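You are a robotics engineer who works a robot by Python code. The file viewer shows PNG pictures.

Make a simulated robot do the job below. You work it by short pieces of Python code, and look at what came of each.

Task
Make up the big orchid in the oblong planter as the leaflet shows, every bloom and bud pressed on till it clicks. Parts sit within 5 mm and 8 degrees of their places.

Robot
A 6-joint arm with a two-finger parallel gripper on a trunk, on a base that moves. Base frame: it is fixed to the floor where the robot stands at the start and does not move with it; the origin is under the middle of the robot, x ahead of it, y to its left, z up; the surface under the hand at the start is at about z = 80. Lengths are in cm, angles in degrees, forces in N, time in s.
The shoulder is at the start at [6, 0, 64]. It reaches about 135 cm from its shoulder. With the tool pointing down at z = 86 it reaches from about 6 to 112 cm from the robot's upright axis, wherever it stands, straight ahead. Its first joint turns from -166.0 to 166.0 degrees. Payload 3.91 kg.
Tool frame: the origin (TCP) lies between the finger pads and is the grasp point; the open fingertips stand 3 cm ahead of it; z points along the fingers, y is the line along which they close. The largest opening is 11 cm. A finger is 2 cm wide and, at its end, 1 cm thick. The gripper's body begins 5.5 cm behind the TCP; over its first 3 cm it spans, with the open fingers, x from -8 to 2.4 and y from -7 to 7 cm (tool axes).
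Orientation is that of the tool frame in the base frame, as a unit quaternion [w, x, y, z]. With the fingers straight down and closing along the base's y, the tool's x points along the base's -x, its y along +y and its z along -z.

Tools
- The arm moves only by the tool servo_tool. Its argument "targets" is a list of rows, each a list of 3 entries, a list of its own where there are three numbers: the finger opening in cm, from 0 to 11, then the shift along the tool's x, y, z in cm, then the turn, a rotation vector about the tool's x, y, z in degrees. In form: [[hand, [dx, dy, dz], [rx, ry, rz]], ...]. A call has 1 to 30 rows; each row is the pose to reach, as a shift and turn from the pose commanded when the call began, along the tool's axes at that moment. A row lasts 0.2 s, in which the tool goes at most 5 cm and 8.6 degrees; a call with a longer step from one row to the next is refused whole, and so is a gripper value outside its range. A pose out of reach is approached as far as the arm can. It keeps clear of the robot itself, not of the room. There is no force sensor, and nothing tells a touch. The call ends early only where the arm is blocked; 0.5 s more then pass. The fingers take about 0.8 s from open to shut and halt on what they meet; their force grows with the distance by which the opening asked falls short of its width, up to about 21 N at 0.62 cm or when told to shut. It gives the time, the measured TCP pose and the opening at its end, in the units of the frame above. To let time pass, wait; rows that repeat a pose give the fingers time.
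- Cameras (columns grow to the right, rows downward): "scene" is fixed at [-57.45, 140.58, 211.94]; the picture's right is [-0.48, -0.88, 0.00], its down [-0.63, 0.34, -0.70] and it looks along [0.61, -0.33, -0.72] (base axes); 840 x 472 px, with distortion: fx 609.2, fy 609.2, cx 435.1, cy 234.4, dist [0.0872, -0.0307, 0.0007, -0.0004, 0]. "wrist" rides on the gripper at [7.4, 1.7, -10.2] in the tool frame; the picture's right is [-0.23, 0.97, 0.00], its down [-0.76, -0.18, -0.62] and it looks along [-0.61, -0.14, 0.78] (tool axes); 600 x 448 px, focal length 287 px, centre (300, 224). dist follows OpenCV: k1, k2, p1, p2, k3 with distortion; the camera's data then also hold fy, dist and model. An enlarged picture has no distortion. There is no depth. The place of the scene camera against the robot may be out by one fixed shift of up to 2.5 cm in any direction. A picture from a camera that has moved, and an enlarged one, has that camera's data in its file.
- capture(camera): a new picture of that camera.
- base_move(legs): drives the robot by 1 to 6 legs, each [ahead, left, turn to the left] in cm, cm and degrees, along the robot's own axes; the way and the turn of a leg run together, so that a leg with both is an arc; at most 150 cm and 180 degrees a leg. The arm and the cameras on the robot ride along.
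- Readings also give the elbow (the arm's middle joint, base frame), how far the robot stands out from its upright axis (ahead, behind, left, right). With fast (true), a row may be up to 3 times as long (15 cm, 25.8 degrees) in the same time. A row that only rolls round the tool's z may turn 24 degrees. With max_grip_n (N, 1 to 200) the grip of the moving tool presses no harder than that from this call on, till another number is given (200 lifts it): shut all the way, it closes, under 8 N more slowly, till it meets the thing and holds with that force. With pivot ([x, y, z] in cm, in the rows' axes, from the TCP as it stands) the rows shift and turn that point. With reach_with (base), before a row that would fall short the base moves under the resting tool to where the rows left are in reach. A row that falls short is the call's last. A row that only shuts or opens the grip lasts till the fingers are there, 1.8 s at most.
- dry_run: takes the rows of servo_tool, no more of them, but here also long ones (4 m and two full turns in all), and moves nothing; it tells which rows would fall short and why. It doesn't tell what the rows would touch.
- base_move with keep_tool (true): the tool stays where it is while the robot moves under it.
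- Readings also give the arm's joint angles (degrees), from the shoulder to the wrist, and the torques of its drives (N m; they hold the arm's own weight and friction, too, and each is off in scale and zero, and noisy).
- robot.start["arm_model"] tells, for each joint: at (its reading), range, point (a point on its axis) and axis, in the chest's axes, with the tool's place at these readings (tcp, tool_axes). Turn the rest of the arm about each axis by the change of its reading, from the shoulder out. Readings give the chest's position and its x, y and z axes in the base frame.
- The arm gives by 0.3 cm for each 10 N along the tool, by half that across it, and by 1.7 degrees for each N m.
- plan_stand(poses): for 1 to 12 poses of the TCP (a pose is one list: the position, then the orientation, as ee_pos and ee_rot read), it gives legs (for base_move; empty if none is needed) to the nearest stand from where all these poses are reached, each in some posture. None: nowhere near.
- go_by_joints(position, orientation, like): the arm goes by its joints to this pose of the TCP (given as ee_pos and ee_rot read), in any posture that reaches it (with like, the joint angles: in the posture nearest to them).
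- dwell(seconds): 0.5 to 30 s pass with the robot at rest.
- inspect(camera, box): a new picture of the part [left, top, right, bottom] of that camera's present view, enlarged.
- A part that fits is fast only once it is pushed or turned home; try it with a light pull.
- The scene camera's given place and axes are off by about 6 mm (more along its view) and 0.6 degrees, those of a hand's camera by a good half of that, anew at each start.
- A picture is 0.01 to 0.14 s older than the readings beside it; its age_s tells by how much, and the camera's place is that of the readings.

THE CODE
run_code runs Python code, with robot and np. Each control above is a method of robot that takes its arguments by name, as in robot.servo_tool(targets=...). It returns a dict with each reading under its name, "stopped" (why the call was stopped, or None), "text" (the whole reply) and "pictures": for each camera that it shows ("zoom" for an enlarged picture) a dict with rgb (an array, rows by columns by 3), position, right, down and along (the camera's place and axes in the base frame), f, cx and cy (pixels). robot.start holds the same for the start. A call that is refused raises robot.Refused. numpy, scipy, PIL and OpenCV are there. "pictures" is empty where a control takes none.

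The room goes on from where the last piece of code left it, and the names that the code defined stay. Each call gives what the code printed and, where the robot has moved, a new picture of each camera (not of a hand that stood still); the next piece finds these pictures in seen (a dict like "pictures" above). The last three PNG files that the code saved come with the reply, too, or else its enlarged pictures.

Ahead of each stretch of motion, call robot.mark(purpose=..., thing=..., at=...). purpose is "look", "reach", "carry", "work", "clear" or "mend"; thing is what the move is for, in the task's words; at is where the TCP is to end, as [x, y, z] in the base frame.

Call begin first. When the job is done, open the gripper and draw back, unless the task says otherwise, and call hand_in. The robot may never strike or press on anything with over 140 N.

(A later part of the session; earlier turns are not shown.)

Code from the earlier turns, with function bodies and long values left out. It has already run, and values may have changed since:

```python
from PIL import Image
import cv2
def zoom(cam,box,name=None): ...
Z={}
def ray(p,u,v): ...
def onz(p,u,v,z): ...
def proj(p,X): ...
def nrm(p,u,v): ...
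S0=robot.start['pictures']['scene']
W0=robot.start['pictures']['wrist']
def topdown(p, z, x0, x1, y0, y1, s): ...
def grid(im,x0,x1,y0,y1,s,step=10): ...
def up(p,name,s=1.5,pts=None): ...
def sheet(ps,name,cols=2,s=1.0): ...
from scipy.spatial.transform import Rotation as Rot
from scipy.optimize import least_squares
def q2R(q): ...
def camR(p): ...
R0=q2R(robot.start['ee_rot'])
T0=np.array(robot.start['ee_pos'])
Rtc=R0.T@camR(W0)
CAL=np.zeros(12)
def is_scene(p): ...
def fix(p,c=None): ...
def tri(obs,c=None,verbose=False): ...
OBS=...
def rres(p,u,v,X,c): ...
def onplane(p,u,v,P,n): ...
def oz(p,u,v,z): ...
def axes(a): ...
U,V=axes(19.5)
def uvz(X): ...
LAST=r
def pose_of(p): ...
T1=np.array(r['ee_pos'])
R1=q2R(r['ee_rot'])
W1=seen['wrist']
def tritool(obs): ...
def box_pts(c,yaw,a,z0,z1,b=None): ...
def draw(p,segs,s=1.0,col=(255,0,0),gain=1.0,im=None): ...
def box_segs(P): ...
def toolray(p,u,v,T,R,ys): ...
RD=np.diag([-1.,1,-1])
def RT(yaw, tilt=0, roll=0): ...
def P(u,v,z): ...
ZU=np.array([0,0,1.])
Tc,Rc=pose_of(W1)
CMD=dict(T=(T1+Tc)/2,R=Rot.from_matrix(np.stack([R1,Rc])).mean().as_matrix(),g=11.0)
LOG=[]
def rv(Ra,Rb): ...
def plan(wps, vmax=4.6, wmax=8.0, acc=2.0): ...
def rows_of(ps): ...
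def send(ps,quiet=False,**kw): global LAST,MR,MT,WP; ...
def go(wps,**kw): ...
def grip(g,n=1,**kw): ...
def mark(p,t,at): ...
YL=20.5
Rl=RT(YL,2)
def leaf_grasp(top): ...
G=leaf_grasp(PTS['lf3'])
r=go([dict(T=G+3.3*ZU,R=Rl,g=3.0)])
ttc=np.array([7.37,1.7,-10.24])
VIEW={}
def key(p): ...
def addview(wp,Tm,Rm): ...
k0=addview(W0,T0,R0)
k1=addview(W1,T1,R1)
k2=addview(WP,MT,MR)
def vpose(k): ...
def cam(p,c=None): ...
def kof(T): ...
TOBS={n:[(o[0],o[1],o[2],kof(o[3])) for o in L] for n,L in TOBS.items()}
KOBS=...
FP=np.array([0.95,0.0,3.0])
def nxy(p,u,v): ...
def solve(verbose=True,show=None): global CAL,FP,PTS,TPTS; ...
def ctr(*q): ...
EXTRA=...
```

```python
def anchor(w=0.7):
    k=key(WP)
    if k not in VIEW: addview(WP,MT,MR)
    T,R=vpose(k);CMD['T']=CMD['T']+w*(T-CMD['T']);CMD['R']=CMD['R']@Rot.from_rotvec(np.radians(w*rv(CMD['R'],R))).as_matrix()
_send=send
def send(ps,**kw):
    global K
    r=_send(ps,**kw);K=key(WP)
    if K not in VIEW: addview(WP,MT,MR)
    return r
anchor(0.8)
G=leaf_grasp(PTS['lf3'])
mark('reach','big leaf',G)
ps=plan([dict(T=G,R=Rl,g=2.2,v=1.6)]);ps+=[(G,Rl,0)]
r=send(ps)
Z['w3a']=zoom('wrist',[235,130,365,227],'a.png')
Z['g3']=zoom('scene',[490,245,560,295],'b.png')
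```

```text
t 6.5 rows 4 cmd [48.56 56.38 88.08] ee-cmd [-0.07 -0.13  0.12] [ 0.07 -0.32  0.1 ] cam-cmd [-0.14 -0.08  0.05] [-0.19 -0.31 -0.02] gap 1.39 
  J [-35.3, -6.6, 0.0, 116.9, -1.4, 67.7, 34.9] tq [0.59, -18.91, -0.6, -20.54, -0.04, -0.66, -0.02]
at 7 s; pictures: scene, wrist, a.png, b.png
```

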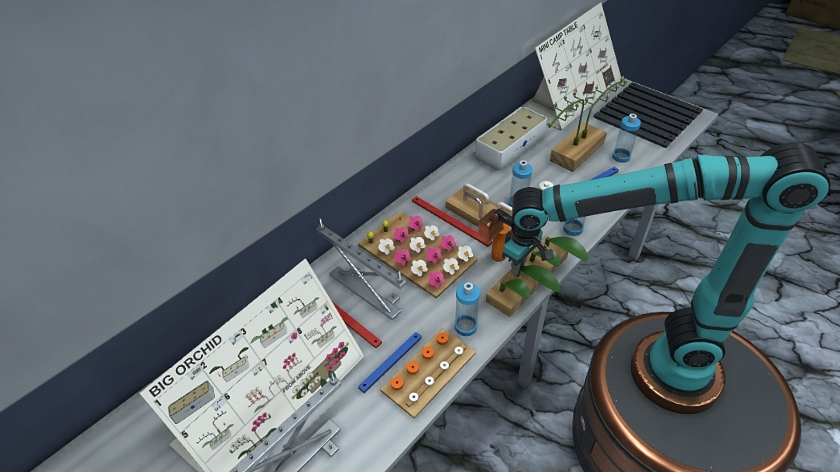

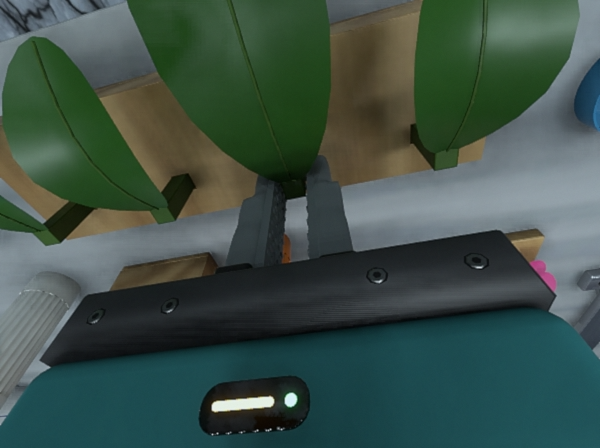

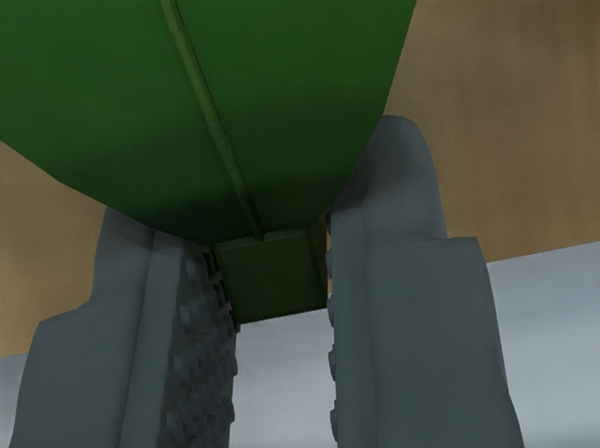

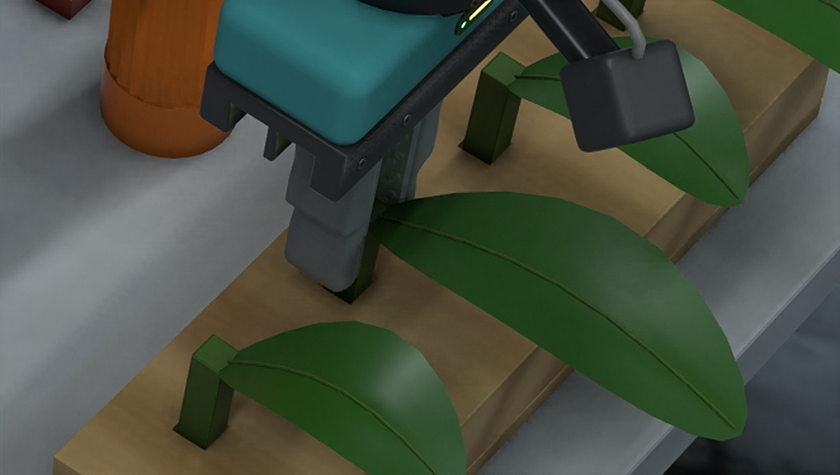

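```python
def wtool(p,u,v,axis,val):
    o=ttc+CAL[6:9];Rw=Rtc@Rot.from_rotvec(np.radians(CAL[9:12])).as_matrix();d=Rw@np.append(nxy(p,u,v),1)
    return o+d*(val-o[axis])/d[axis]
Tk,Rk=vpose(K);zt=(Rk.T@(PTS['lf3']-Tk));print(zt)
p=zoom('wrist',[262,160,330,211]);up(p,'a.png',1.6)
for q in [(214,245),(308,227),(328,308),(237,324)]: print(wtool(Z['w3a'],*q,2,zt[2]).round(2))
print(wtool(Z['w3a'],331,210,0,.95),wtool(Z['w3a'],338,440,0,.95),wtool(Z['w3a'],185,245,0,.95),wtool(Z['w3a'],155,440,0,.95))
r=robot.dwell(seconds=0.5);print(r['text'])
```

```text
[0.30138995 0.10201603 1.29071814]
[ 0.76 -0.5   1.29]
[0.75 0.49 1.29]
[-0.26  0.48  1.29]
[-0.24 -0.52  1.29]
[0.95       0.76739659 1.181603  ] [ 0.95        0.75776897 -2.47876166] [ 0.95       -0.74453553  1.06453689] [ 0.95       -0.78108576 -2.05893349]
t: 7.0
ee_pos: [26.94, 69.23, 88.16]
ee_rot: [0.019, -0.177, 0.984, 0.003]
finger_gap: 1.39
joint angles: [-35.3, -6.6, 0.0, 116.9, -1.4, 67.7, 34.9]
joint torques: [0.74, -19.37, -0.42, -20.91, -0.12, -0.51, -0.12]
elbow: [-4.58, 25.85, 123.27]
robot x, y, heading: [-8.82, 25.26, 19.3]
stands out: [60.4, 30.5, 36.2, 30.5]
chest position: [-3.04, 27.38, 63.94]
chest axes: [[0.9425, 0.3343, -0.0021], [-0.3343, 0.9425, -0.0008], [0.0017, 0.0015, 1.0]]
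at 7 s; pictures: scene, wrist, a.png
```

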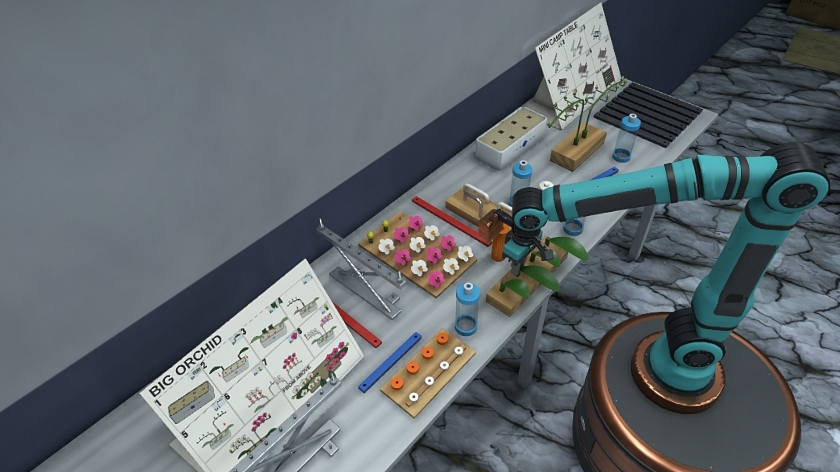

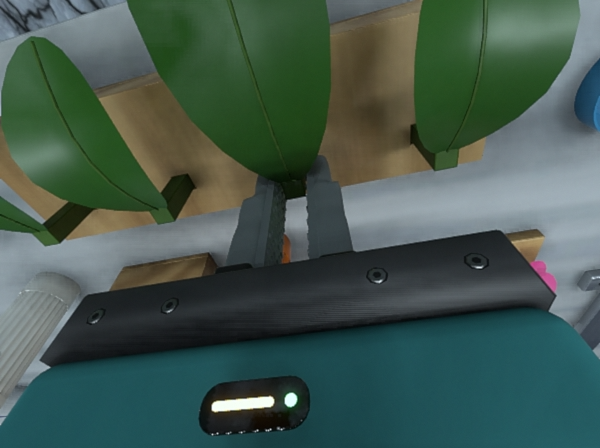

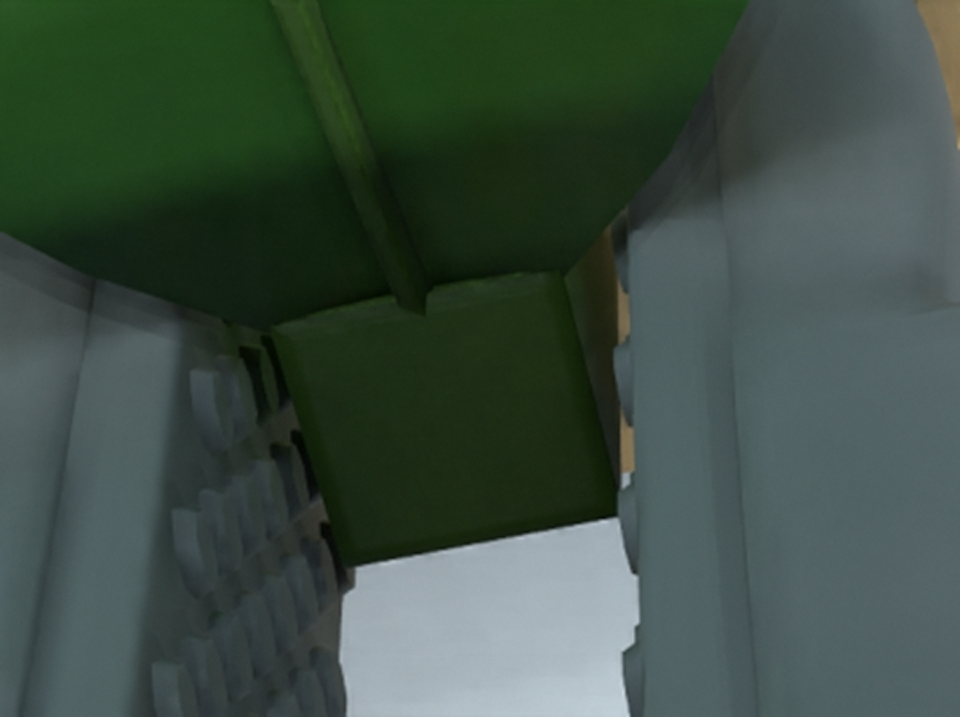

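```python
anchor(0.7)
def leaf_grasp(top): return top+Rl@np.array([-0.64,0,1.8-3])
G=leaf_grasp(PTS['lf3'])
mark('mend','big leaf',G)
r=send([(CMD['T'],CMD['R'],2.0),(G,Rl,2.0),(G,Rl,2.0),(G,Rl,0)])
Z['w3a']=zoom('wrist',[262,150,330,201],'a.png')
```

```text
t 8.6 rows 4 cmd [48.8  56.39 88.09] ee-cmd [ 0.12 -0.03  0.01] [ 0.12  0.04 -0.12] cam-cmd [ 0.14  0.09 -0.05] [0.04 0.01 0.04] gap 0.93 
  J [-35.2, -6.1, 0.0, 116.5, -1.3, 67.8, 34.7] tq [0.53, -18.98, -0.87, -21.2, 0.0, -0.48, -0.16]
at 9 s; pictures: scene, wrist, a.png
```

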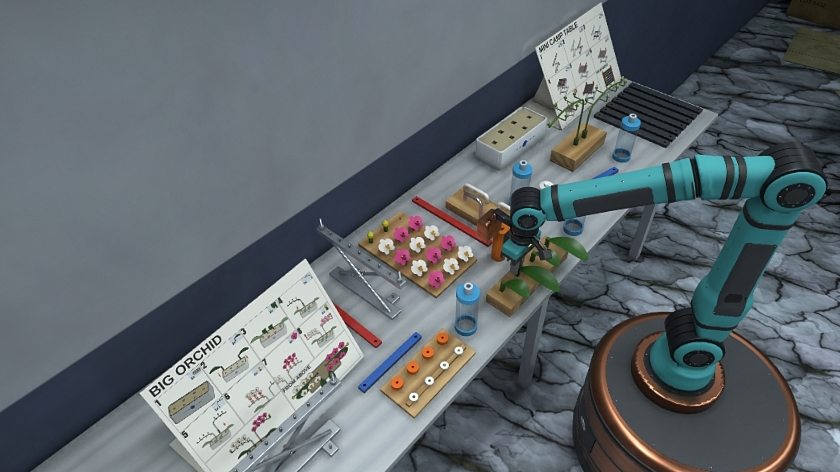

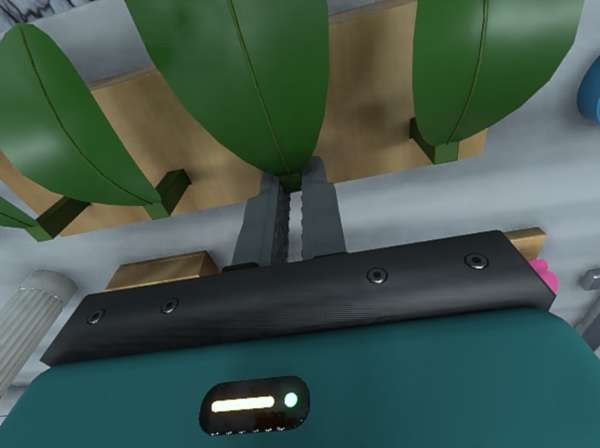

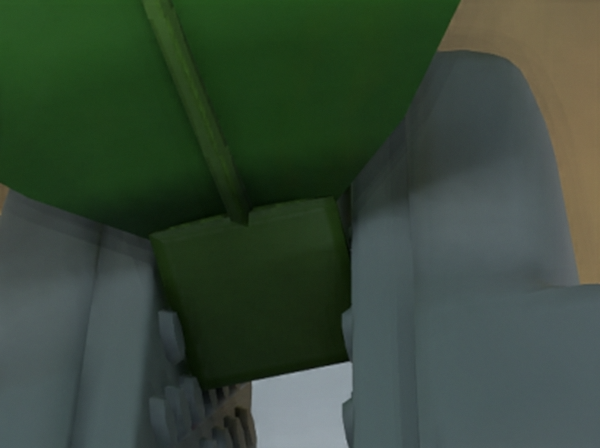

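```python
Tk,Rk=vpose(K);zt=(Rk.T@(PTS['lf3']-Tk));print(zt)
for q in [(150,236),(335,196),(202,389)]: print(wtool(Z['w3a'],*q,2,zt[2]).round(2))
Z['pl1']=zoom('scene',[465,100,560,160])
print('wall',uvz(oz(S0,765,8,0)),uvz(oz(S0,685,80,0)))
for n,(u,v) in dict(L=(268,253),R=(475,102),FL=(372,222),FR=(448,166),BL=(307,189),BR=(383,134)).items(): print(n,uvz(oz(Z['pl'],u,v,88.0)))
print('rim',uvz(onplane(Z['pl'],450,211,PTS['dot'],U)),'bottom',uvz(onplane(Z['pl'],440,320,PTS['dot'],U)))
YP=19.2
HL=oz(Z['pl'],268,253,88.0)
Rp=RT(YP-90)
H=HL+Rp@np.array([-0.68,0,0])+ZU*9.7
anchor(0.6);G=CMD['T'].copy()
mark('carry','big leaf',H-ZU*5.5)
r=go([dict(T=G+4.2*ZU-0.12*U,v=2.2,b=1),dict(T=P(50,55,107),R=RT(YL-10),b=7),dict(T=H+ZU*9.5,R=Rp,b=6),dict(T=H)])
```

```text
[ 0.7662579  -0.02264157  1.17748879]
[ 1.17 -0.51  1.18]
[1.18 0.5  1.18]
[ 0.18 -0.48  1.18]
wall [ 104.88 -326.22    0.  ] [ 103.41 -203.39    0.  ]
L [85.89 19.16 88.  ]
R [85.8   0.23 88.  ]
FL [83.36 13.17 88.  ]
FR [83.31  6.21 88.  ]
BL [87.87 13.16 88.  ]
BR [87.84  6.2  88.  ]
rim [80.71  9.59 88.07] bottom [80.71  9.19 80.26]
t 13.8 rows 20 cmd [85.89 18.48 97.7 ] ee-cmd [ 0.16  0.13 -0.35] [ 0.04  0.25 -0.02] cam-cmd [ 0.16  0.05 -0.43] [0.02 0.18 0.06] gap 0.93 
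  J [6.0, 20.4, 0.0, 74.0, 0.2, 85.4, 84.3] tq [-0.17, -49.23, -1.09, -21.96, -0.12, -0.22, -0.08]
at 14 s; pictures: scene, wrist, 097_zoom.png
```

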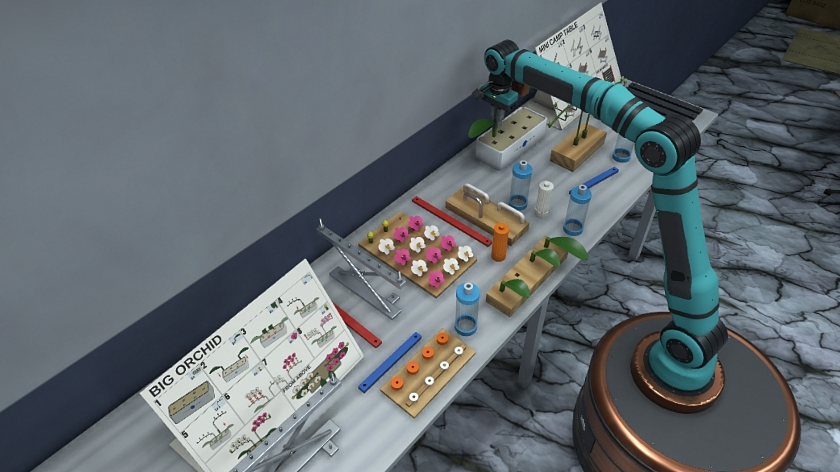

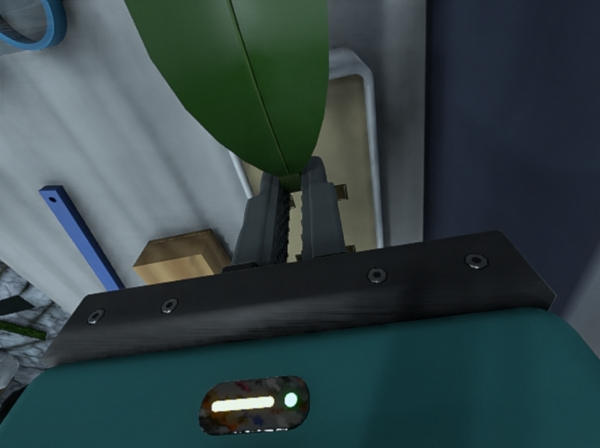

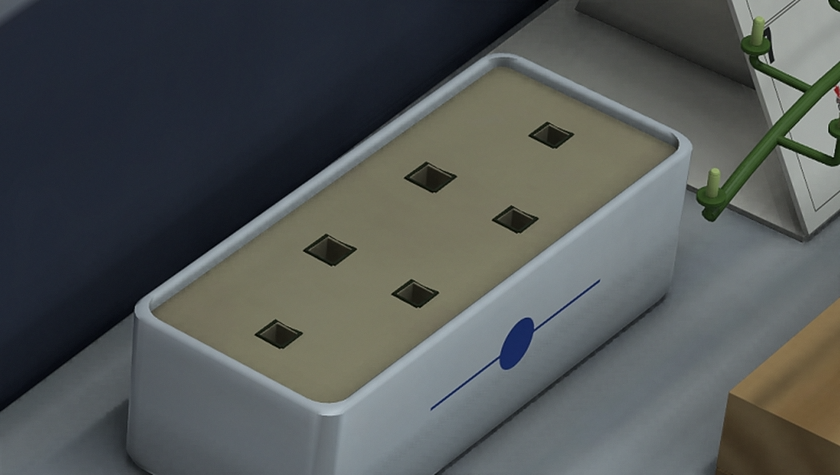

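```python
k4=K
Z['w4a']=zoom('wrist',[275,170,395,260]);Z['w4b']=zoom('wrist',[30,170,240,290]);sheet([Z['w4a'],Z['w4b']],'a.png')
Z['g4']=zoom('scene',[460,65,560,155]);up(Z['g4'],'b.png',1.5)
Z['g4b']=zoom('scene',[475,115,535,149]);up(Z['g4b'],'c.png',1.3)
```

```text
at 14 s; pictures: a.png, b.png, c.png
```

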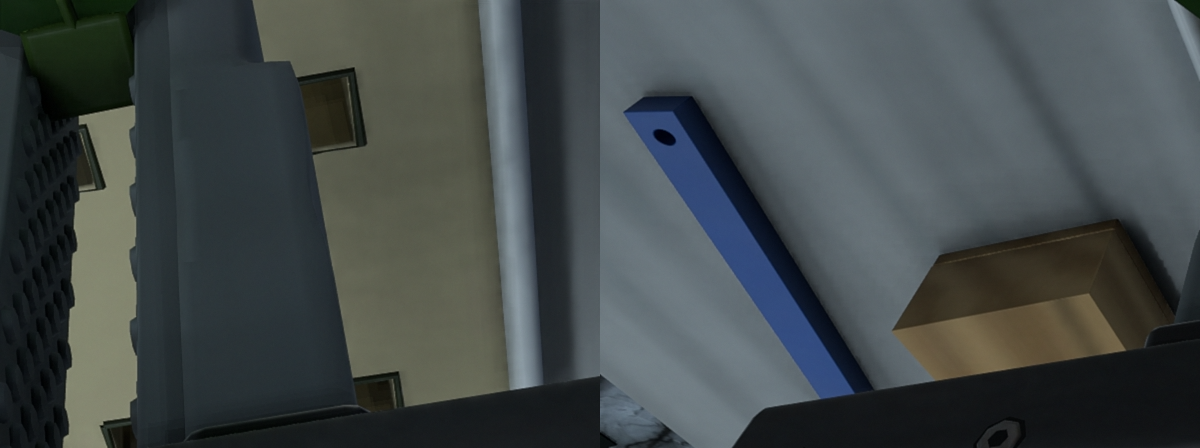

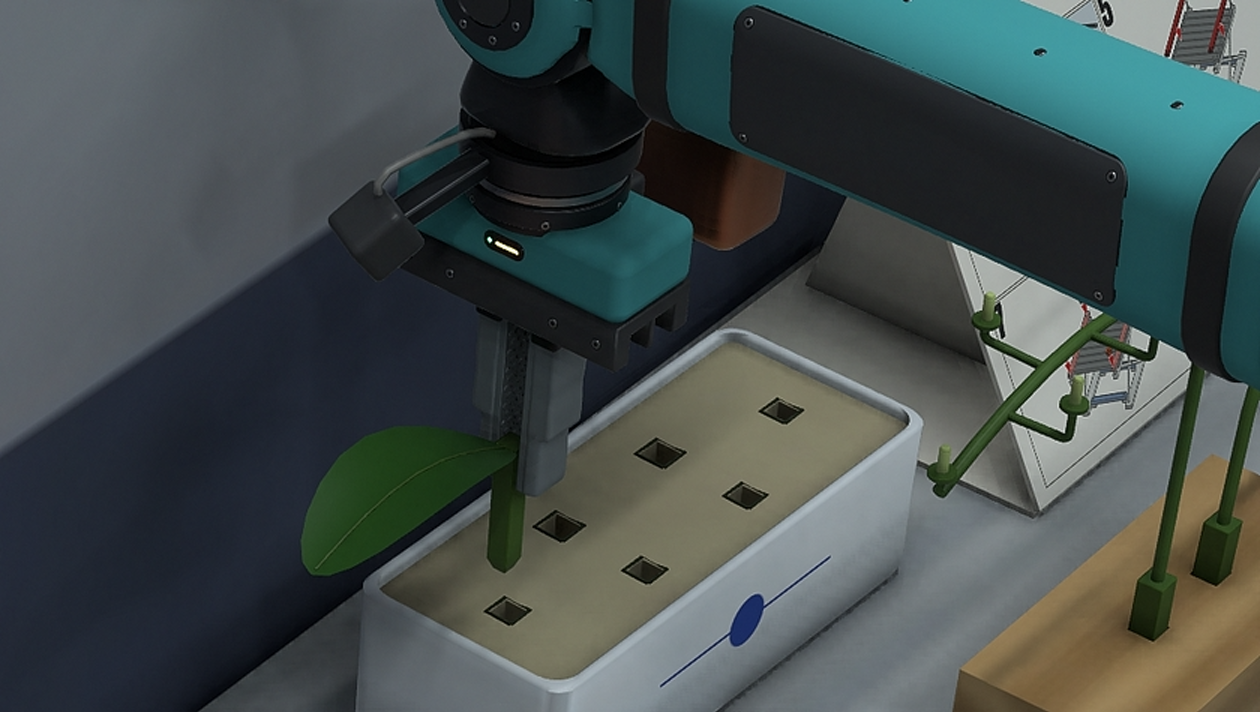

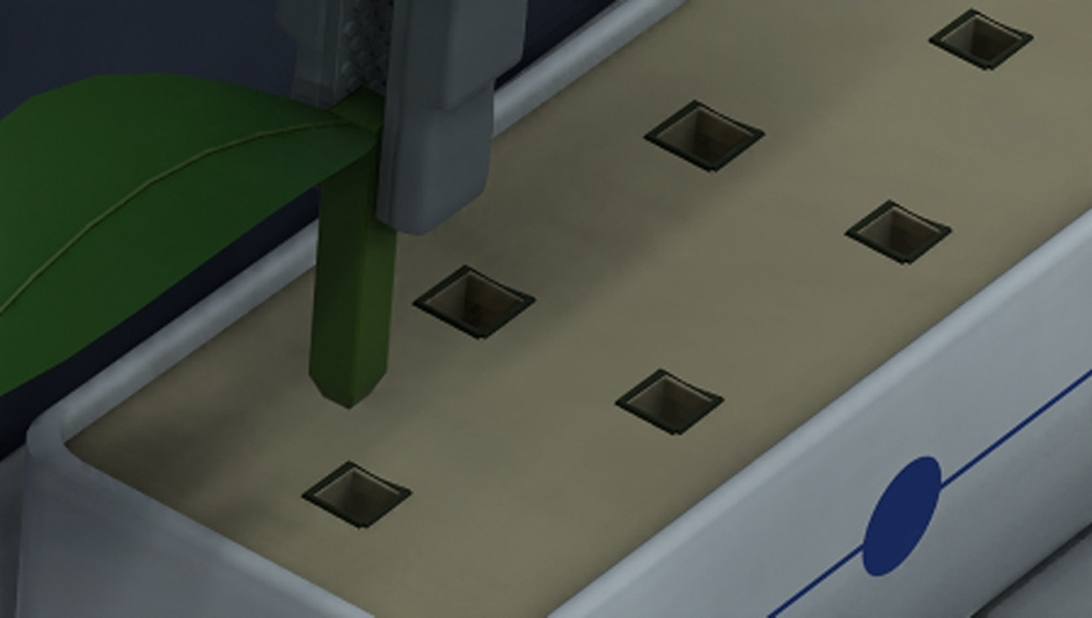

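```python
def sc(p,s,u,v): return (p,(u+.5)/s-.5,(v+.5)/s-.5)
HC=dict(BL=[(413,301),(466,265),(536,300),(481,339)],FL=[(614,402),(661,369),(724,401),(676,435)],L=[(301,494),(349,461),(412,493),(362,528)],BR=[(643,136),(696,100),(765,134),(711,171)],FR=[(845,232),(890,200),(952,231),(906,264)],R=[(928,40),(972,9),(1033,38),(988,70)])
OBS['BL0']=[(Z['w4a'],355,68),sc(Z['g4b'],1.3,*HC['BL'][0])];OBS['BL1']=[(Z['w4a'],367,146),sc(Z['g4b'],1.3,*HC['BL'][1])]
OBS['BR0']=[(Z['w4a'],400,371),sc(Z['g4b'],1.3,*HC['BR'][0])]
OBS['FL0']=[(Z['w4a'],87,124),sc(Z['g4b'],1.3,*HC['FL'][0])];OBS['FL1']=[(Z['w4a'],106,189),sc(Z['g4b'],1.3,*HC['FL'][1])]
OBS['bFL'].append((Z['w4b'],292,330));OBS['bRL'].append((Z['w4b'],488,294));OBS['bFLb'].append((Z['w4b'],340,254))
TOBS['led'].append(sc(Z['g4'],1.5,489,240)+(k4,));TOBS['scr2'].append(sc(Z['g4'],1.5,450,273)+(k4,))
TOBS['scr2']=[o for o in TOBS['scr2'] if o[3]!=k2]
TOBS['scr3']=[(W0,170,305,k0),sc(Z['g4'],1.5,553,323)+(k4,)];TOBS['scr4']=[(Z['w0f'],92,409,k0),sc(Z['g4'],1.5,596,343)+(k4,)]
TOBS['scr3'][0]=(Z['w0f'],299,380,k0)
EXTRA.append(lambda W:[(W[a][2]-W['BL0'][2])/.03 for a in('BL1','BR0','FL0','FL1')])
solve(show=['BL0','BL1','BR0','FL0','FL1','bFL','bRL','bFLb','dot','lf1','lf2','lf3','lf4'])
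zs=PTS['BL0'][2]
HOLE={}
for n,q in HC.items():
    c=[oz(*sc(Z['g4b'],1.3,*x),zs) for x in q];HOLE[n]=np.mean(c,0);print(n,uvz(HOLE[n]),[round(float(np.linalg.norm(c[i]-c[i-1])),2) for i in range(4)])
d=HOLE['L']-HOLE['R'];print('yaw',np.degrees(np.arctan2(-d[0],d[1])))
Tk,Rk=vpose(k4);print(uvz(Tk),'stalk',uvz(Tk+Rk@[.68,0,7.5]))
segs=box_segs([Tk+Rk@[.68+a*.5,b*.5,z] for z in(1.18,7.3) for a,b in((-1,-1),(-1,1),(1,1),(1,-1))])
Image.fromarray(draw(Z['g4b'],segs,1.3,gain=1.5)).save('a.png')
print(toolray(*sc(Z['g4'],1.5,722,250),Tk,Rk,[-6,-5,-4,-3.5,-3,-2]))
```

```text
CAL [ 0.54 -0.53 -2.21  0.04  0.08  0.12 -0.04  0.22 -0.16 -0.11  0.14 -0.3 ] FP [0.94 0.03 3.05] 
sd  [0.28 0.26 0.4  0.1  0.1  0.08 0.05 0.03 0.08 0.1  0.11 0.1  0.02 0.02
 0.05]
view [-0.04  0.02  0.05  0.    0.05 -0.06]
view [-0.   -0.08 -0.05  0.03 -0.08  0.01]
view [-0.05  0.02 -0.02 -0.05 -0.04  0.05]
view [ 0.12  0.13  0.11  0.12 -0.01  0.03]
BL0 [89.02 13.28 87.27] [0.0, 0.02]
BL1 [89.01 11.7  87.26] [0.01, 0.02]
BR0 [88.98  6.32 87.27] [0.01, 0.02]
FL0 [84.42 13.22 87.27] [0.0, 0.01]
FL1 [84.41 11.83 87.26] [0.01, 0.03]
bFL [62.96  5.95 84.53] [0.02, 0.05, 0.01]
bRL [71.82  6.1  84.51] [0.02, 0.06, 0.03]
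bFLb [62.99  5.92 79.81] [0.04, 0.02, 0.02]
dot [80.62  9.03 84.25] [0.01, 0.01]
lf1 [48.51 42.38 86.77] [0.01, 0.04, 0.01]
lf2 [48.4  49.35 86.76] [0.01, 0.03, 0.01]
lf3 [48.21 56.32 86.77] [0.0, 0.04, 0.01]
lf4 [48.09 63.28 86.76] [0.02, 0.01, 0.01]
scr1 [ 2.23  4.55 -6.17] [0.01, 0.01, 0.04, 0.07]
scr2 [ 2.19  2.5  -6.13] [0.01, 0.02, 0.02, 0.04]
led [ 2.41  0.65 -8.57] [0.01, 0.02, 0.04, 0.05, 0.09]
scr3 [ 0.84 -3.72 -5.04] [0.01, 1.82]
scr4 [ 2.06 -4.74 -6.04] [0.05, 0.15]
[[0.02, -0.02], [0.03, 0.05], [-0.02, -0.01], [-0.02, -0.03], [-0.05, -0.08], [0.01, -0.15], [-0.05, -0.14], [0.01, 0.01], [-0.04, 0.0], [0.04, -0.02], [0.04, -0.04], [0.05, 0.03]]
BL [88.19 12.5  87.27] [1.65, 1.53, 1.62, 1.62]
FL [83.68 12.55 87.27] [1.44, 1.37, 1.44, 1.4]
L [86.22 18.52 87.27] [1.44, 1.35, 1.43, 1.41]
BR [88.16  5.51 87.27] [1.62, 1.59, 1.62, 1.62]
FR [83.65  5.54 87.27] [1.43, 1.37, 1.43, 1.4]
R [86.12 -0.46 87.27] [1.42, 1.38, 1.42, 1.41]
yaw 19.190267051787096
[86.21 18.66 97.42] stalk [86.19 19.36 89.92]
[[-3.7, -6.0, -8.0], [-5.2, -5.0, -6.9], [-6.8, -4.0, -5.7], [-7.5, -3.5, -5.1], [-8.3, -3.0, -4.5], [-9.8, -2.0, -3.3]]
at 14 s; pictures: a.png
```

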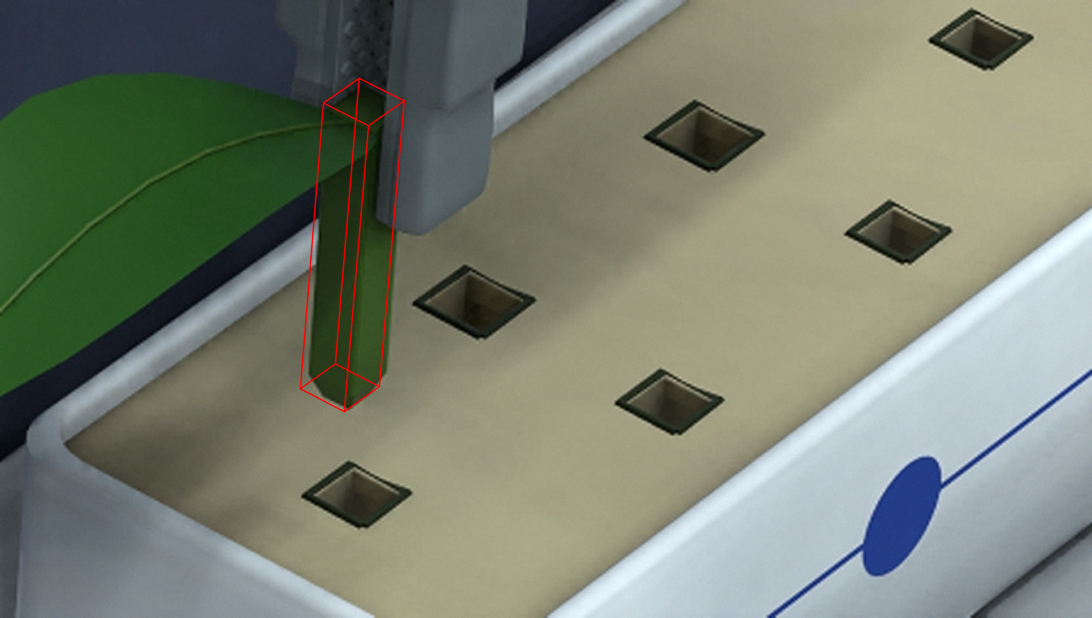

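```python
TPTS['scr3']=np.array([2.2,-2.5,-6.15]);TPTS['scr4']=np.array([2.2,-4.55,-6.15])
print(proj(fix(Z['g4']),np.array([Tk+Rk@TPTS[n] for n in('scr1','scr2','scr3','scr4')]))*1.5, proj(fix(Z['w0f']),np.array([vpose(k0)[0]+vpose(k0)[1]@TPTS[n] for n in('scr3','scr4')])))
solve(show=['BL0','dot','lf1','lf2','lf3','lf4'])
def holes():
    zs=PTS['BL0'][2]
    for n,q in HC.items(): HOLE[n]=np.mean([oz(*sc(Z['g4b'],1.3,*x),zs) for x in q],0)
    print({n:uvz(HOLE[n]).tolist() for n in HOLE})
holes()
Tk,Rk=vpose(k4)
for a,b in [((320,185),(396,185+50)),((309,375),(387,372))]:
    print((Rk.T@(onplane(*sc(Z['g4b'],1.3,*a),Tk+Rk@[0,.5,0],Rk[:,1])-Tk)).round(2),(Rk.T@(onplane(*sc(Z['g4b'],1.3,*b),Tk+Rk@[0,-.5,0],Rk[:,1])-Tk)).round(2))
```

```text
[[407.47029612 251.63895637]
 [449.15407301 271.99187174]
 [550.83355784 320.99469442]
 [593.33078359 341.57321568]] [[303.58294227 378.91071192]
 [ 99.17489236 408.37671804]]
CAL [ 0.49 -0.42 -1.87  0.01  0.1   0.13  0.04  0.26 -0.36 -0.12  0.14 -0.28] FP [0.95 0.08 3.01] 
sd  [0.25 0.24 0.37 0.09 0.09 0.07 0.04 0.03 0.08 0.1  0.1  0.1  0.02 0.02
 0.04]
view [-0.02  0.05  0.04 -0.    0.07 -0.06]
view [ 0.02 -0.05 -0.04  0.04 -0.05  0.01]
view [-0.03 -0.01 -0.02 -0.04 -0.01  0.05]
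view [ 0.03  0.01  0.03  0.03 -0.01 -0.03]
BL0 [88.94 13.31 87.43] [0.01, 0.02]
dot [80.58  9.04 84.38] [0.01, 0.01]
lf1 [48.45 42.41 86.93] [0.0, 0.04, 0.01]
lf2 [48.35 49.38 86.91] [0.02, 0.03, 0.01]
lf3 [48.16 56.37 86.93] [0.01, 0.04, 0.01]
lf4 [48.04 63.34 86.92] [0.02, 0.02, 0.01]
scr1 [ 2.3   4.59 -6.36] [0.01, 0.01, 0.04, 0.08]
scr2 [ 2.3   2.54 -6.35] [0.01, 0.01, 0.02, 0.03]
led [ 2.51  0.69 -8.78] [0.0, 0.02, 0.04, 0.03, 0.02]
scr3 [ 2.31 -2.5  -6.37] [0.0, 0.01]
scr4 [ 2.32 -4.56 -6.37] [0.0, 0.03]
[[-0.0, -0.02], [0.01, 0.05], [-0.01, -0.01], [-0.01, -0.03], [-0.07, -0.03], [-0.01, -0.1], [-0.07, -0.11], [-0.03, 0.03], [-0.02, 0.0], [0.0, -0.01], [0.0, -0.03], [0.03, 0.04]]
{'BL': [88.13, 12.54, 87.43], 'FL': [83.62, 12.59, 87.43], 'L': [86.17, 18.56, 87.43], 'BR': [88.1, 5.55, 87.43], 'FR': [83.59, 5.57, 87.43], 'R': [86.06, -0.43, 87.43]}
[1.3  0.5  2.64] [ 0.28 -0.5   3.76]
[1.15 0.5  6.81] [ 0.18 -0.5   6.78]
at 14 s; pictures: none, as the robot has not moved
```

```python
AM=robot.start['arm_model']
def fk(J,r):
    C=np.array(r['chest axes']).T;c=np.array(r['chest position']);Rm=np.eye(3);t=np.zeros(3);out=[]
    for i in range(7):
        p=Rm@np.array(AM['point'][i])+t;a=Rm@np.array(AM['axis'][i]);out.append((c+C@p,C@a))
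        if np.linalg.norm(a)>0:
            Q=Rot.from_rotvec(a/np.linalg.norm(a)*np.radians(J[i]-AM['at'][i])).as_matrix();Rm=Q@Rm;t=Q@(t-p)+p
    return out,c+C@(Rm@np.array(AM['tcp'])+t)
def force(r,r0):
    # force of the surroundings on the tool, from the change of torque against a free reading close by
    def grav(r):
        o,tcp=fk(r['joint angles'],r);g=np.array([0,0,-1.])
        t4=39*np.cross(o[5][0]-o[3][0],g)@o[3][1]/100;t2=t4+77*np.cross(o[3][0]-o[1][0],g)@o[1][1]/100
        return np.array([0,-t2,0,-t4,0,0,0])
    o,tcp=fk(r['joint angles'],r)
    d=np.array(r['joint torques'])-grav(r)-(np.array(r0['joint torques'])-grav(r0))
    Jm=np.array([np.cross(a,tcp-p)/100 for p,a in o]);idx=[0,1,3]
    return uvz(np.linalg.solve(Jm[idx],-d[idx])).round(1), d.round(1)
for l in LOG: print(force(l[1],LOG[0][1]))
anchor(1.0);r_free=LAST
Rp=RT(YP-90,-1.9);B=np.array([0.65,0,7.3])
def at_hole(n,h): return HOLE[n]+h*ZU-Rp@B
mark('carry','big leaf',at_hole('L',-3.6))
r=go([dict(T=at_hole('L',1.0),R=Rp,v=1.0,b=0.3),dict(T=at_hole('L',-0.6),v=0.6),dict(T=at_hole('L',-3.5),v=1.2)])
print(force(r,r_free))
Z['g5']=zoom('scene',[465,110,545,155],'a.png')
```

```text
(array([ 0.,  0., -0.]), array([0., 0., 0., 0., 0., 0., 0.]))
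(array([ 0.5,  0.1, -0.5]), array([-0.1, -0.4, -0.2, -0.1, -0. , -0.1,  0.1]))
(array([-0.8, -1. , -0.7]), array([-0.2, -0. , -0.5, -0.8,  0. ,  0.1,  0. ]))
(array([12. , -2.3, -5.9]), array([-0.9, -8.8, -0.7, -0.8, -0.1,  0.3,  0.1]))
t 15.9 rows 8 cmd [86.17 17.67 91.2 ] ee-cmd [-0.04 -0.11  0.14] [-0.02 -0.34 -0.02] cam-cmd [0.05 0.05 0.1 ] [-0.13 -0.33 -0.14] gap 0.93 
  J [7.0, 20.9, 0.0, 79.6, 1.6, 79.5, 83.0] tq [0.56, -50.84, -0.85, -21.81, -0.03, -0.3, -0.18]
(array([ 2.2,  0.7, -1. ]), array([ 0.7, -1.4,  0.2,  0. ,  0.1, -0.1, -0.1]))
at 16 s; pictures: scene, wrist, a.png
```

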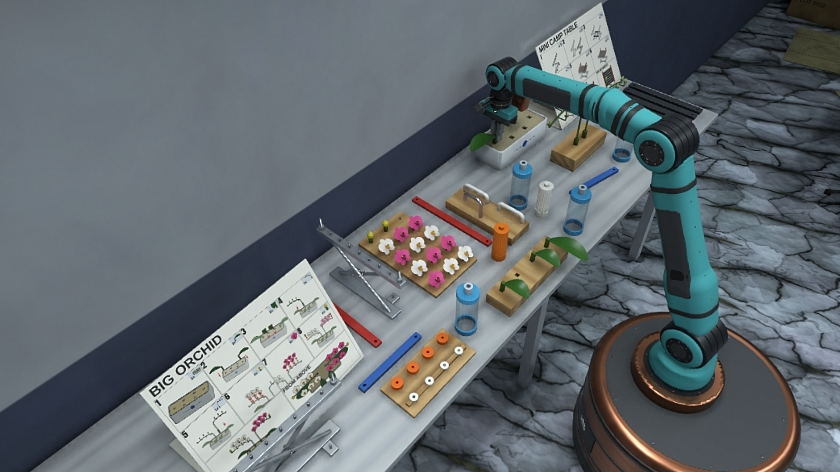

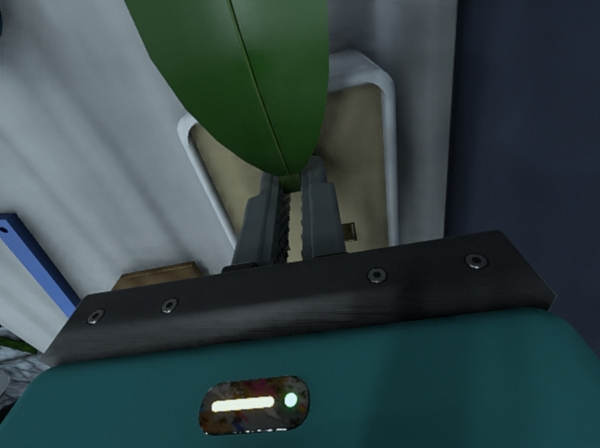

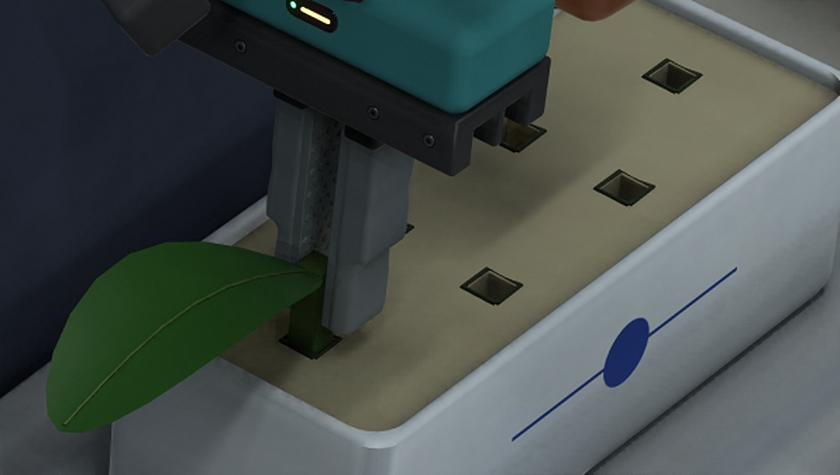

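```python
GB=[39.,110.]
def grav(r):
    o,tcp=fk(r['joint angles'],r);g=np.array([0,0,-1.])
    t4=GB[0]*np.cross(o[5][0]-o[3][0],g)@o[3][1]/100;t2=t4+GB[1]*np.cross(o[3][0]-o[1][0],g)@o[1][1]/100
    return np.array([0,-t2,0,-t4,0,0,0])
def force(r,r0):
    o,tcp=fk(r['joint angles'],r)
    d=np.array(r['joint torques'])-grav(r)-(np.array(r0['joint torques'])-grav(r0))
    Jm=np.array([np.cross(a,tcp-p)/100 for p,a in o]);idx=[0,1,3]
    return uvz(np.linalg.solve(Jm[idx],-d[idx])).round(1), d.round(1)
r_free=LAST
mark('work','big leaf',at_hole('L',-4.1))
r=go([dict(T=at_hole('L',-4.1),v=0.4)]);print(force(r,r_free))
```

```text
t 16.6 rows 2 cmd [86.17 17.67 90.6 ] ee-cmd [-0.02  0.02  0.19] [ 0.08 -0.41 -0.18] cam-cmd [0.15 0.02 0.24] [ 0.02 -0.37 -0.18] gap 0.93 
  J [7.0, 21.0, 0.0, 80.0, 1.6, 78.9, 83.0] tq [-0.87, -49.13, -0.63, -21.54, 0.13, -0.38, -0.04]
(array([-2.4, -1.5,  1.5]), array([-1.4,  1.8,  0.2,  0.2,  0.2, -0.1,  0.1]))
at 17 s; pictures: scene, wrist
```

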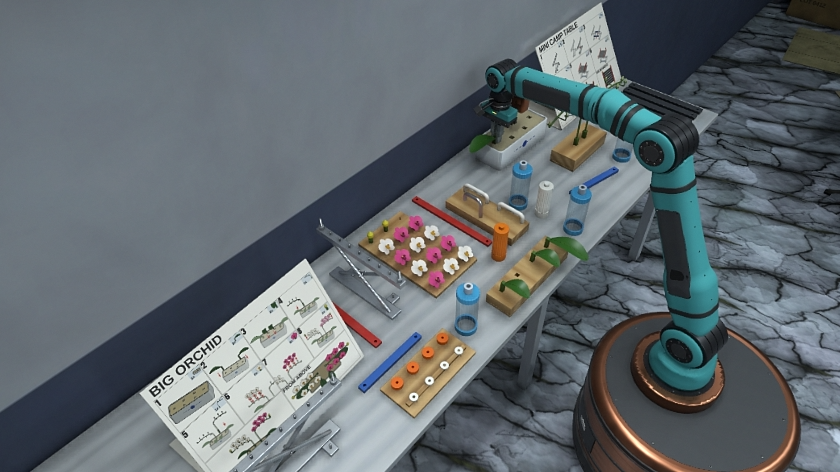

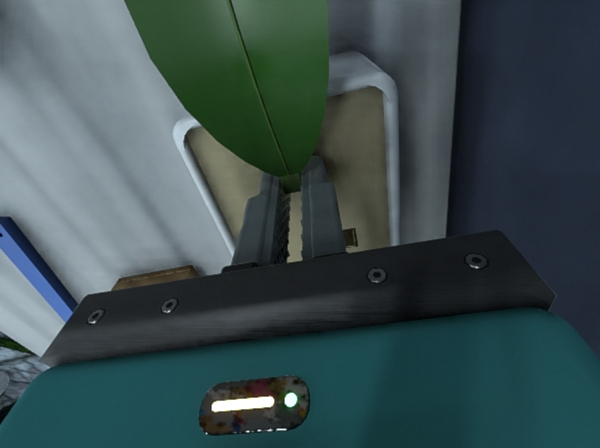

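```python
r=go([dict(T=at_hole('L',-4.4),v=0.4)]);print(force(r,r_free))
Z['w5a']=zoom('wrist',[262,150,330,201],'a.png')
```

```text
t 16.9 rows 1 cmd [86.17 17.67 90.3 ] ee-cmd [ 0.07 -0.02  0.43] [-0.02 -0.34 -0.02] cam-cmd [-0.06 -0.09  0.41] [-0.07 -0.18 -0.02] gap 0.93 
  J [7.0, 21.0, 0.0, 80.2, 1.7, 78.7, 82.9] tq [0.09, -47.69, -1.01, -19.19, -0.24, -0.04, -0.08]
(array([ 0.8, -0.7,  4.3]), array([-0.5,  3.2, -0.2,  2.6, -0.2,  0.3,  0.1]))
at 17 s; pictures: scene, wrist, a.png
```

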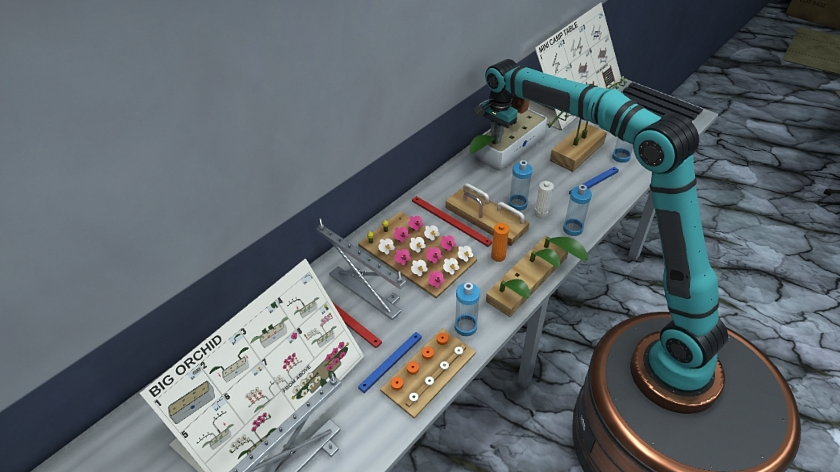

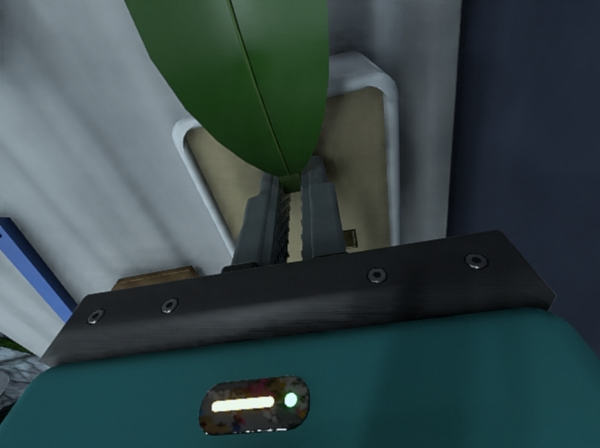

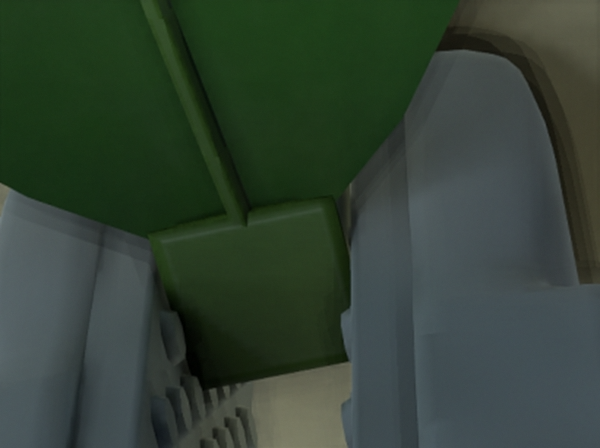

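```python
SH=np.array(LAST['chest position'])
def sag(T):
    d=(T-SH)[:2];r=np.linalg.norm(d);f=(r*r-52**2)/(82**2-52**2)
    return np.array([*(0.14*(r-52)/30*d/r),-0.38*f])
def rows_of(ps): return [[float(np.clip(g,0,11)),(CMD['R'].T@(T-sag(T)-CMD['T']+sag(CMD['T']))).tolist(),rv(CMD['R'],R).tolist()] for T,R,g in ps]
Rl=RT(YL,3.8)
def leaf_grasp(top): return top+Rl@np.array([-0.70,0,1.65-3])
G=leaf_grasp(PTS['lf1']);T=CMD['T'].copy()
mark('clear','big leaf',T+8*ZU)
send([(T+0.35*ZU,CMD['R'],2.6)],quiet=True)
mark('reach','big leaf',G)
CMD['T']=CMD['T']+0.1*ZU
r=go([dict(T=T+4*ZU,b=1.5),dict(T=P(84,21,104),b=5),dict(T=G+ZU*15+U*1,R=Rl,b=6),dict(T=G+3.0*ZU)])
Z['w6a']=zoom('wrist',[240,115,360,205],'a.png')
Z['g6']=zoom('scene',[460,100,560,165],'b.png')
```

```text
t 22.5 rows 18 cmd [49.06 42.42 91.32] ee-cmd [-0.05 -0.5  -0.43] [ 0.31  0.13 -0.26] cam-cmd [ 0.04 -0.27 -0.46] [ 0.18  0.1  -0.19] gap 2.62 
  J [-20.2, -13.8, 0.0, 120.4, -1.6, 69.9, 19.5] tq [0.44, -11.53, -0.48, -21.72, -0.09, -0.51, -0.12]
at 23 s; pictures: scene, wrist, a.png, b.png
```

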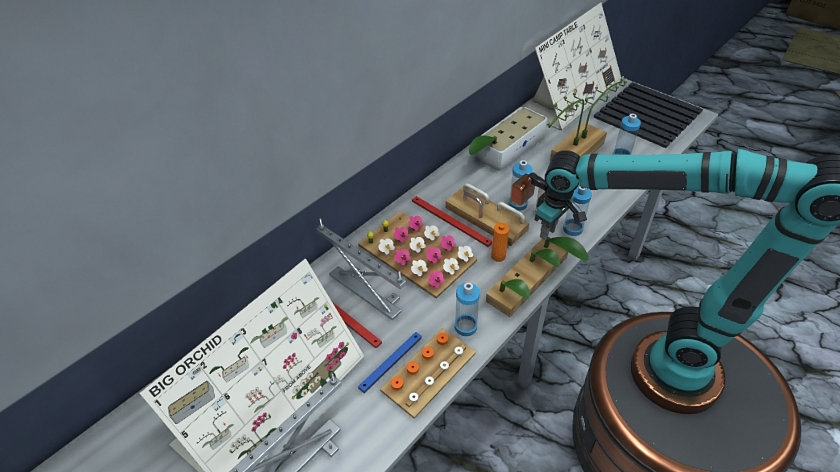

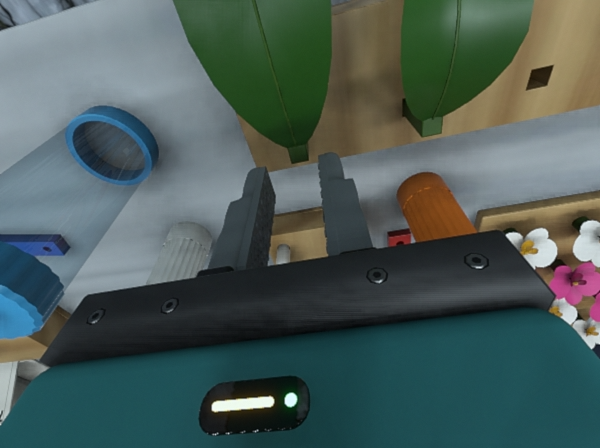

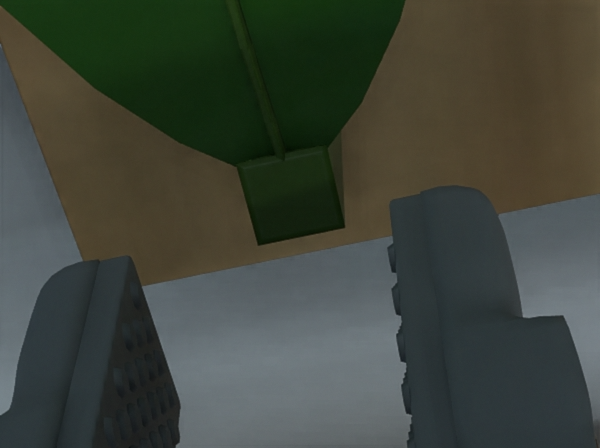

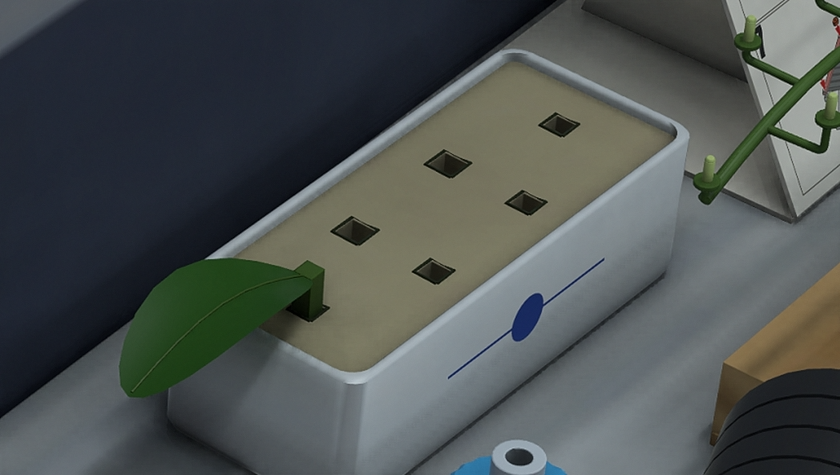

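```python
def meas(l):
    r=l[1];return (np.array(r['ee_pos'])+l[2])/2,Rot.from_matrix(np.stack([q2R(r['ee_rot']),l[3]])).mean().as_matrix()
ks=list(VIEW);print(len(ks),len(LOG))
Tc1,Rc1=pose_of(W1)
prevT=(T1+Tc1+ (vpose(k1)[1]@(ttc-np.array([7.38,1.79,-10.27]))))/2;prevR=VIEW[k1]['R']
REL=[];aw={0:.8,1:.7,2:.6,3:1.0}
for i,l in enumerate(LOG):
    c=l[0];dT=c['T']-prevT
    if i>=7: dT=dT-sag(c['T'])+sag(prevT)
    REL.append((prevR.T@dT,prevR.T@c['R']))
    prevT,prevR=c['T'].copy(),c['R']
    if i in aw:
        Tm,Rm=vpose(kof(meas(l)[0])) if i in(0,3) else meas(l)
        prevT=prevT+aw[i]*(Tm-prevT);prevR=prevR@Rot.from_rotvec(np.radians(aw[i]*rv(prevR,Rm))).as_matrix()
    if i==7: prevT=prevT+0.1*ZU
def chain(x):
    T=VIEW[k1]['T']+x[:3];R=VIEW[k1]['R']@Rot.from_rotvec(np.radians(x[3:6])).as_matrix();o=[]
    for d,Q in REL: T=T+R@d;R=R@Q;o.append((T,R))
    return o
def fitchain(skip=(5,6),verbose=True):
    def f(x):
        r=[x[:3]/.12,x[3:]/.3]
        for i,((T,R),l) in enumerate(zip(chain(x),LOG)):
            if i in skip: continue
            Tm,Rm=meas(l);r+=[(Tm-T)/.1,rv(R,Rm)/.2]
        return np.concatenate(r)
    s=least_squares(f,np.zeros(6),loss='soft_l1');C=chain(s.x)
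    if verbose:
        print(s.x.round(2))
        for (T,R),l in zip(C,LOG): Tm,Rm=meas(l);print(uvz(T),uvz(Tm-T),uvz(R@rv(R,Rm)))
    return C[-1]
TCp,TCR=fitchain()
```

```text
11 9
[-0.01 -0.16  0.09  0.1  -0.04  0.17]
[48.66 56.27 91.22] [-0.06 -0.03  0.05] [-0.08  0.07 -0.27]
[48.61 56.3  88.01] [-0.16 -0.03  0.15] [ 0.02 -0.2  -0.18]
[48.93 56.38 87.96] [0.   0.03 0.11] [-0.08 -0.08 -0.13]
[86.05 18.55 97.5 ] [ 0.    0.03 -0.19] [ 0.17 -0.06 -0.16]
[86.14 17.63 91.36] [ 0.03  0.01 -0.04] [-0.18 -0.11 -0.05]
[86.13 17.63 90.76] [0.1  0.07 0.05] [-0.24  0.01  0.05]
[86.13 17.62 90.46] [ 0.04 -0.01  0.26] [-0.11 -0.07 -0.11]
[86.13 17.63 90.81] [0.23 0.01 0.02] [-0.04 -0.26 -0.09]
[49.13 42.28 90.92] [-0.07 -0.25 -0.04] [-0.11  0.08  0.08]
at 23 s; pictures: none, as the robot has not moved
```

```python
def rows_of(ps): return [[float(np.clip(g,0,11)),(CMD['R'].T@(T-CMD['T'])).tolist(),rv(CMD['R'],R).tolist()] for T,R,g in ps]
CMD.update(T=TCp,R=TCR);SKIP=[5,6]
def send(ps,**kw):
    global K
    a,b=CMD['T'].copy(),CMD['R'].copy()
    r=_send(ps,**kw);K=key(WP);REL.append((b.T@(CMD['T']-a),b.T@CMD['R']))
    if K not in VIEW: addview(WP,MT,MR)
    return r
def refit(v=False):
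    T,R=fitchain(SKIP,v);print('refit',uvz(T-CMD['T']),rv(CMD['R'],R).round(2));CMD.update(T=T,R=R)
def tocmd(X,k=None):
    T,R=vpose(k or K);return X+(CMD['T']-T)
X=oz(Z['w6a'],*ctr((239,166),(329,146),(345,227),(258,245)),PTS['lf1'][2]);print(uvz(X),uvz(PTS['lf1']),uvz(tocmd(X)))
OBS['lf1'].append((Z['w6a'],*ctr((239,166),(329,146),(345,227),(258,245))))
G=leaf_grasp(tocmd(X))
mark('reach','big leaf',G)
r=send(plan([dict(T=G,R=Rl,g=2.0,v=1.6)])+[(G,Rl,0)])
Z['w7a']=zoom('wrist',[262,150,330,201],'a.png')
```

```text
[48.5  42.33 86.93] [48.45 42.41 86.93] [48.57 42.59 86.97]
t 24.0 rows 4 cmd [49.18 42.6  88.36] ee-cmd [ 0.05 -0.16 -0.01] [ 0.1  -0.02 -0.14] cam-cmd [ 0.06 -0.15  0.07] [ 0.01 -0.16 -0.27] gap 0.92 
  J [-20.6, -13.1, 0.0, 122.4, -1.6, 66.8, 19.9] tq [0.76, -13.34, -0.72, -20.86, 0.11, -0.55, -0.11]
at 24 s; pictures: scene, wrist, a.png
```

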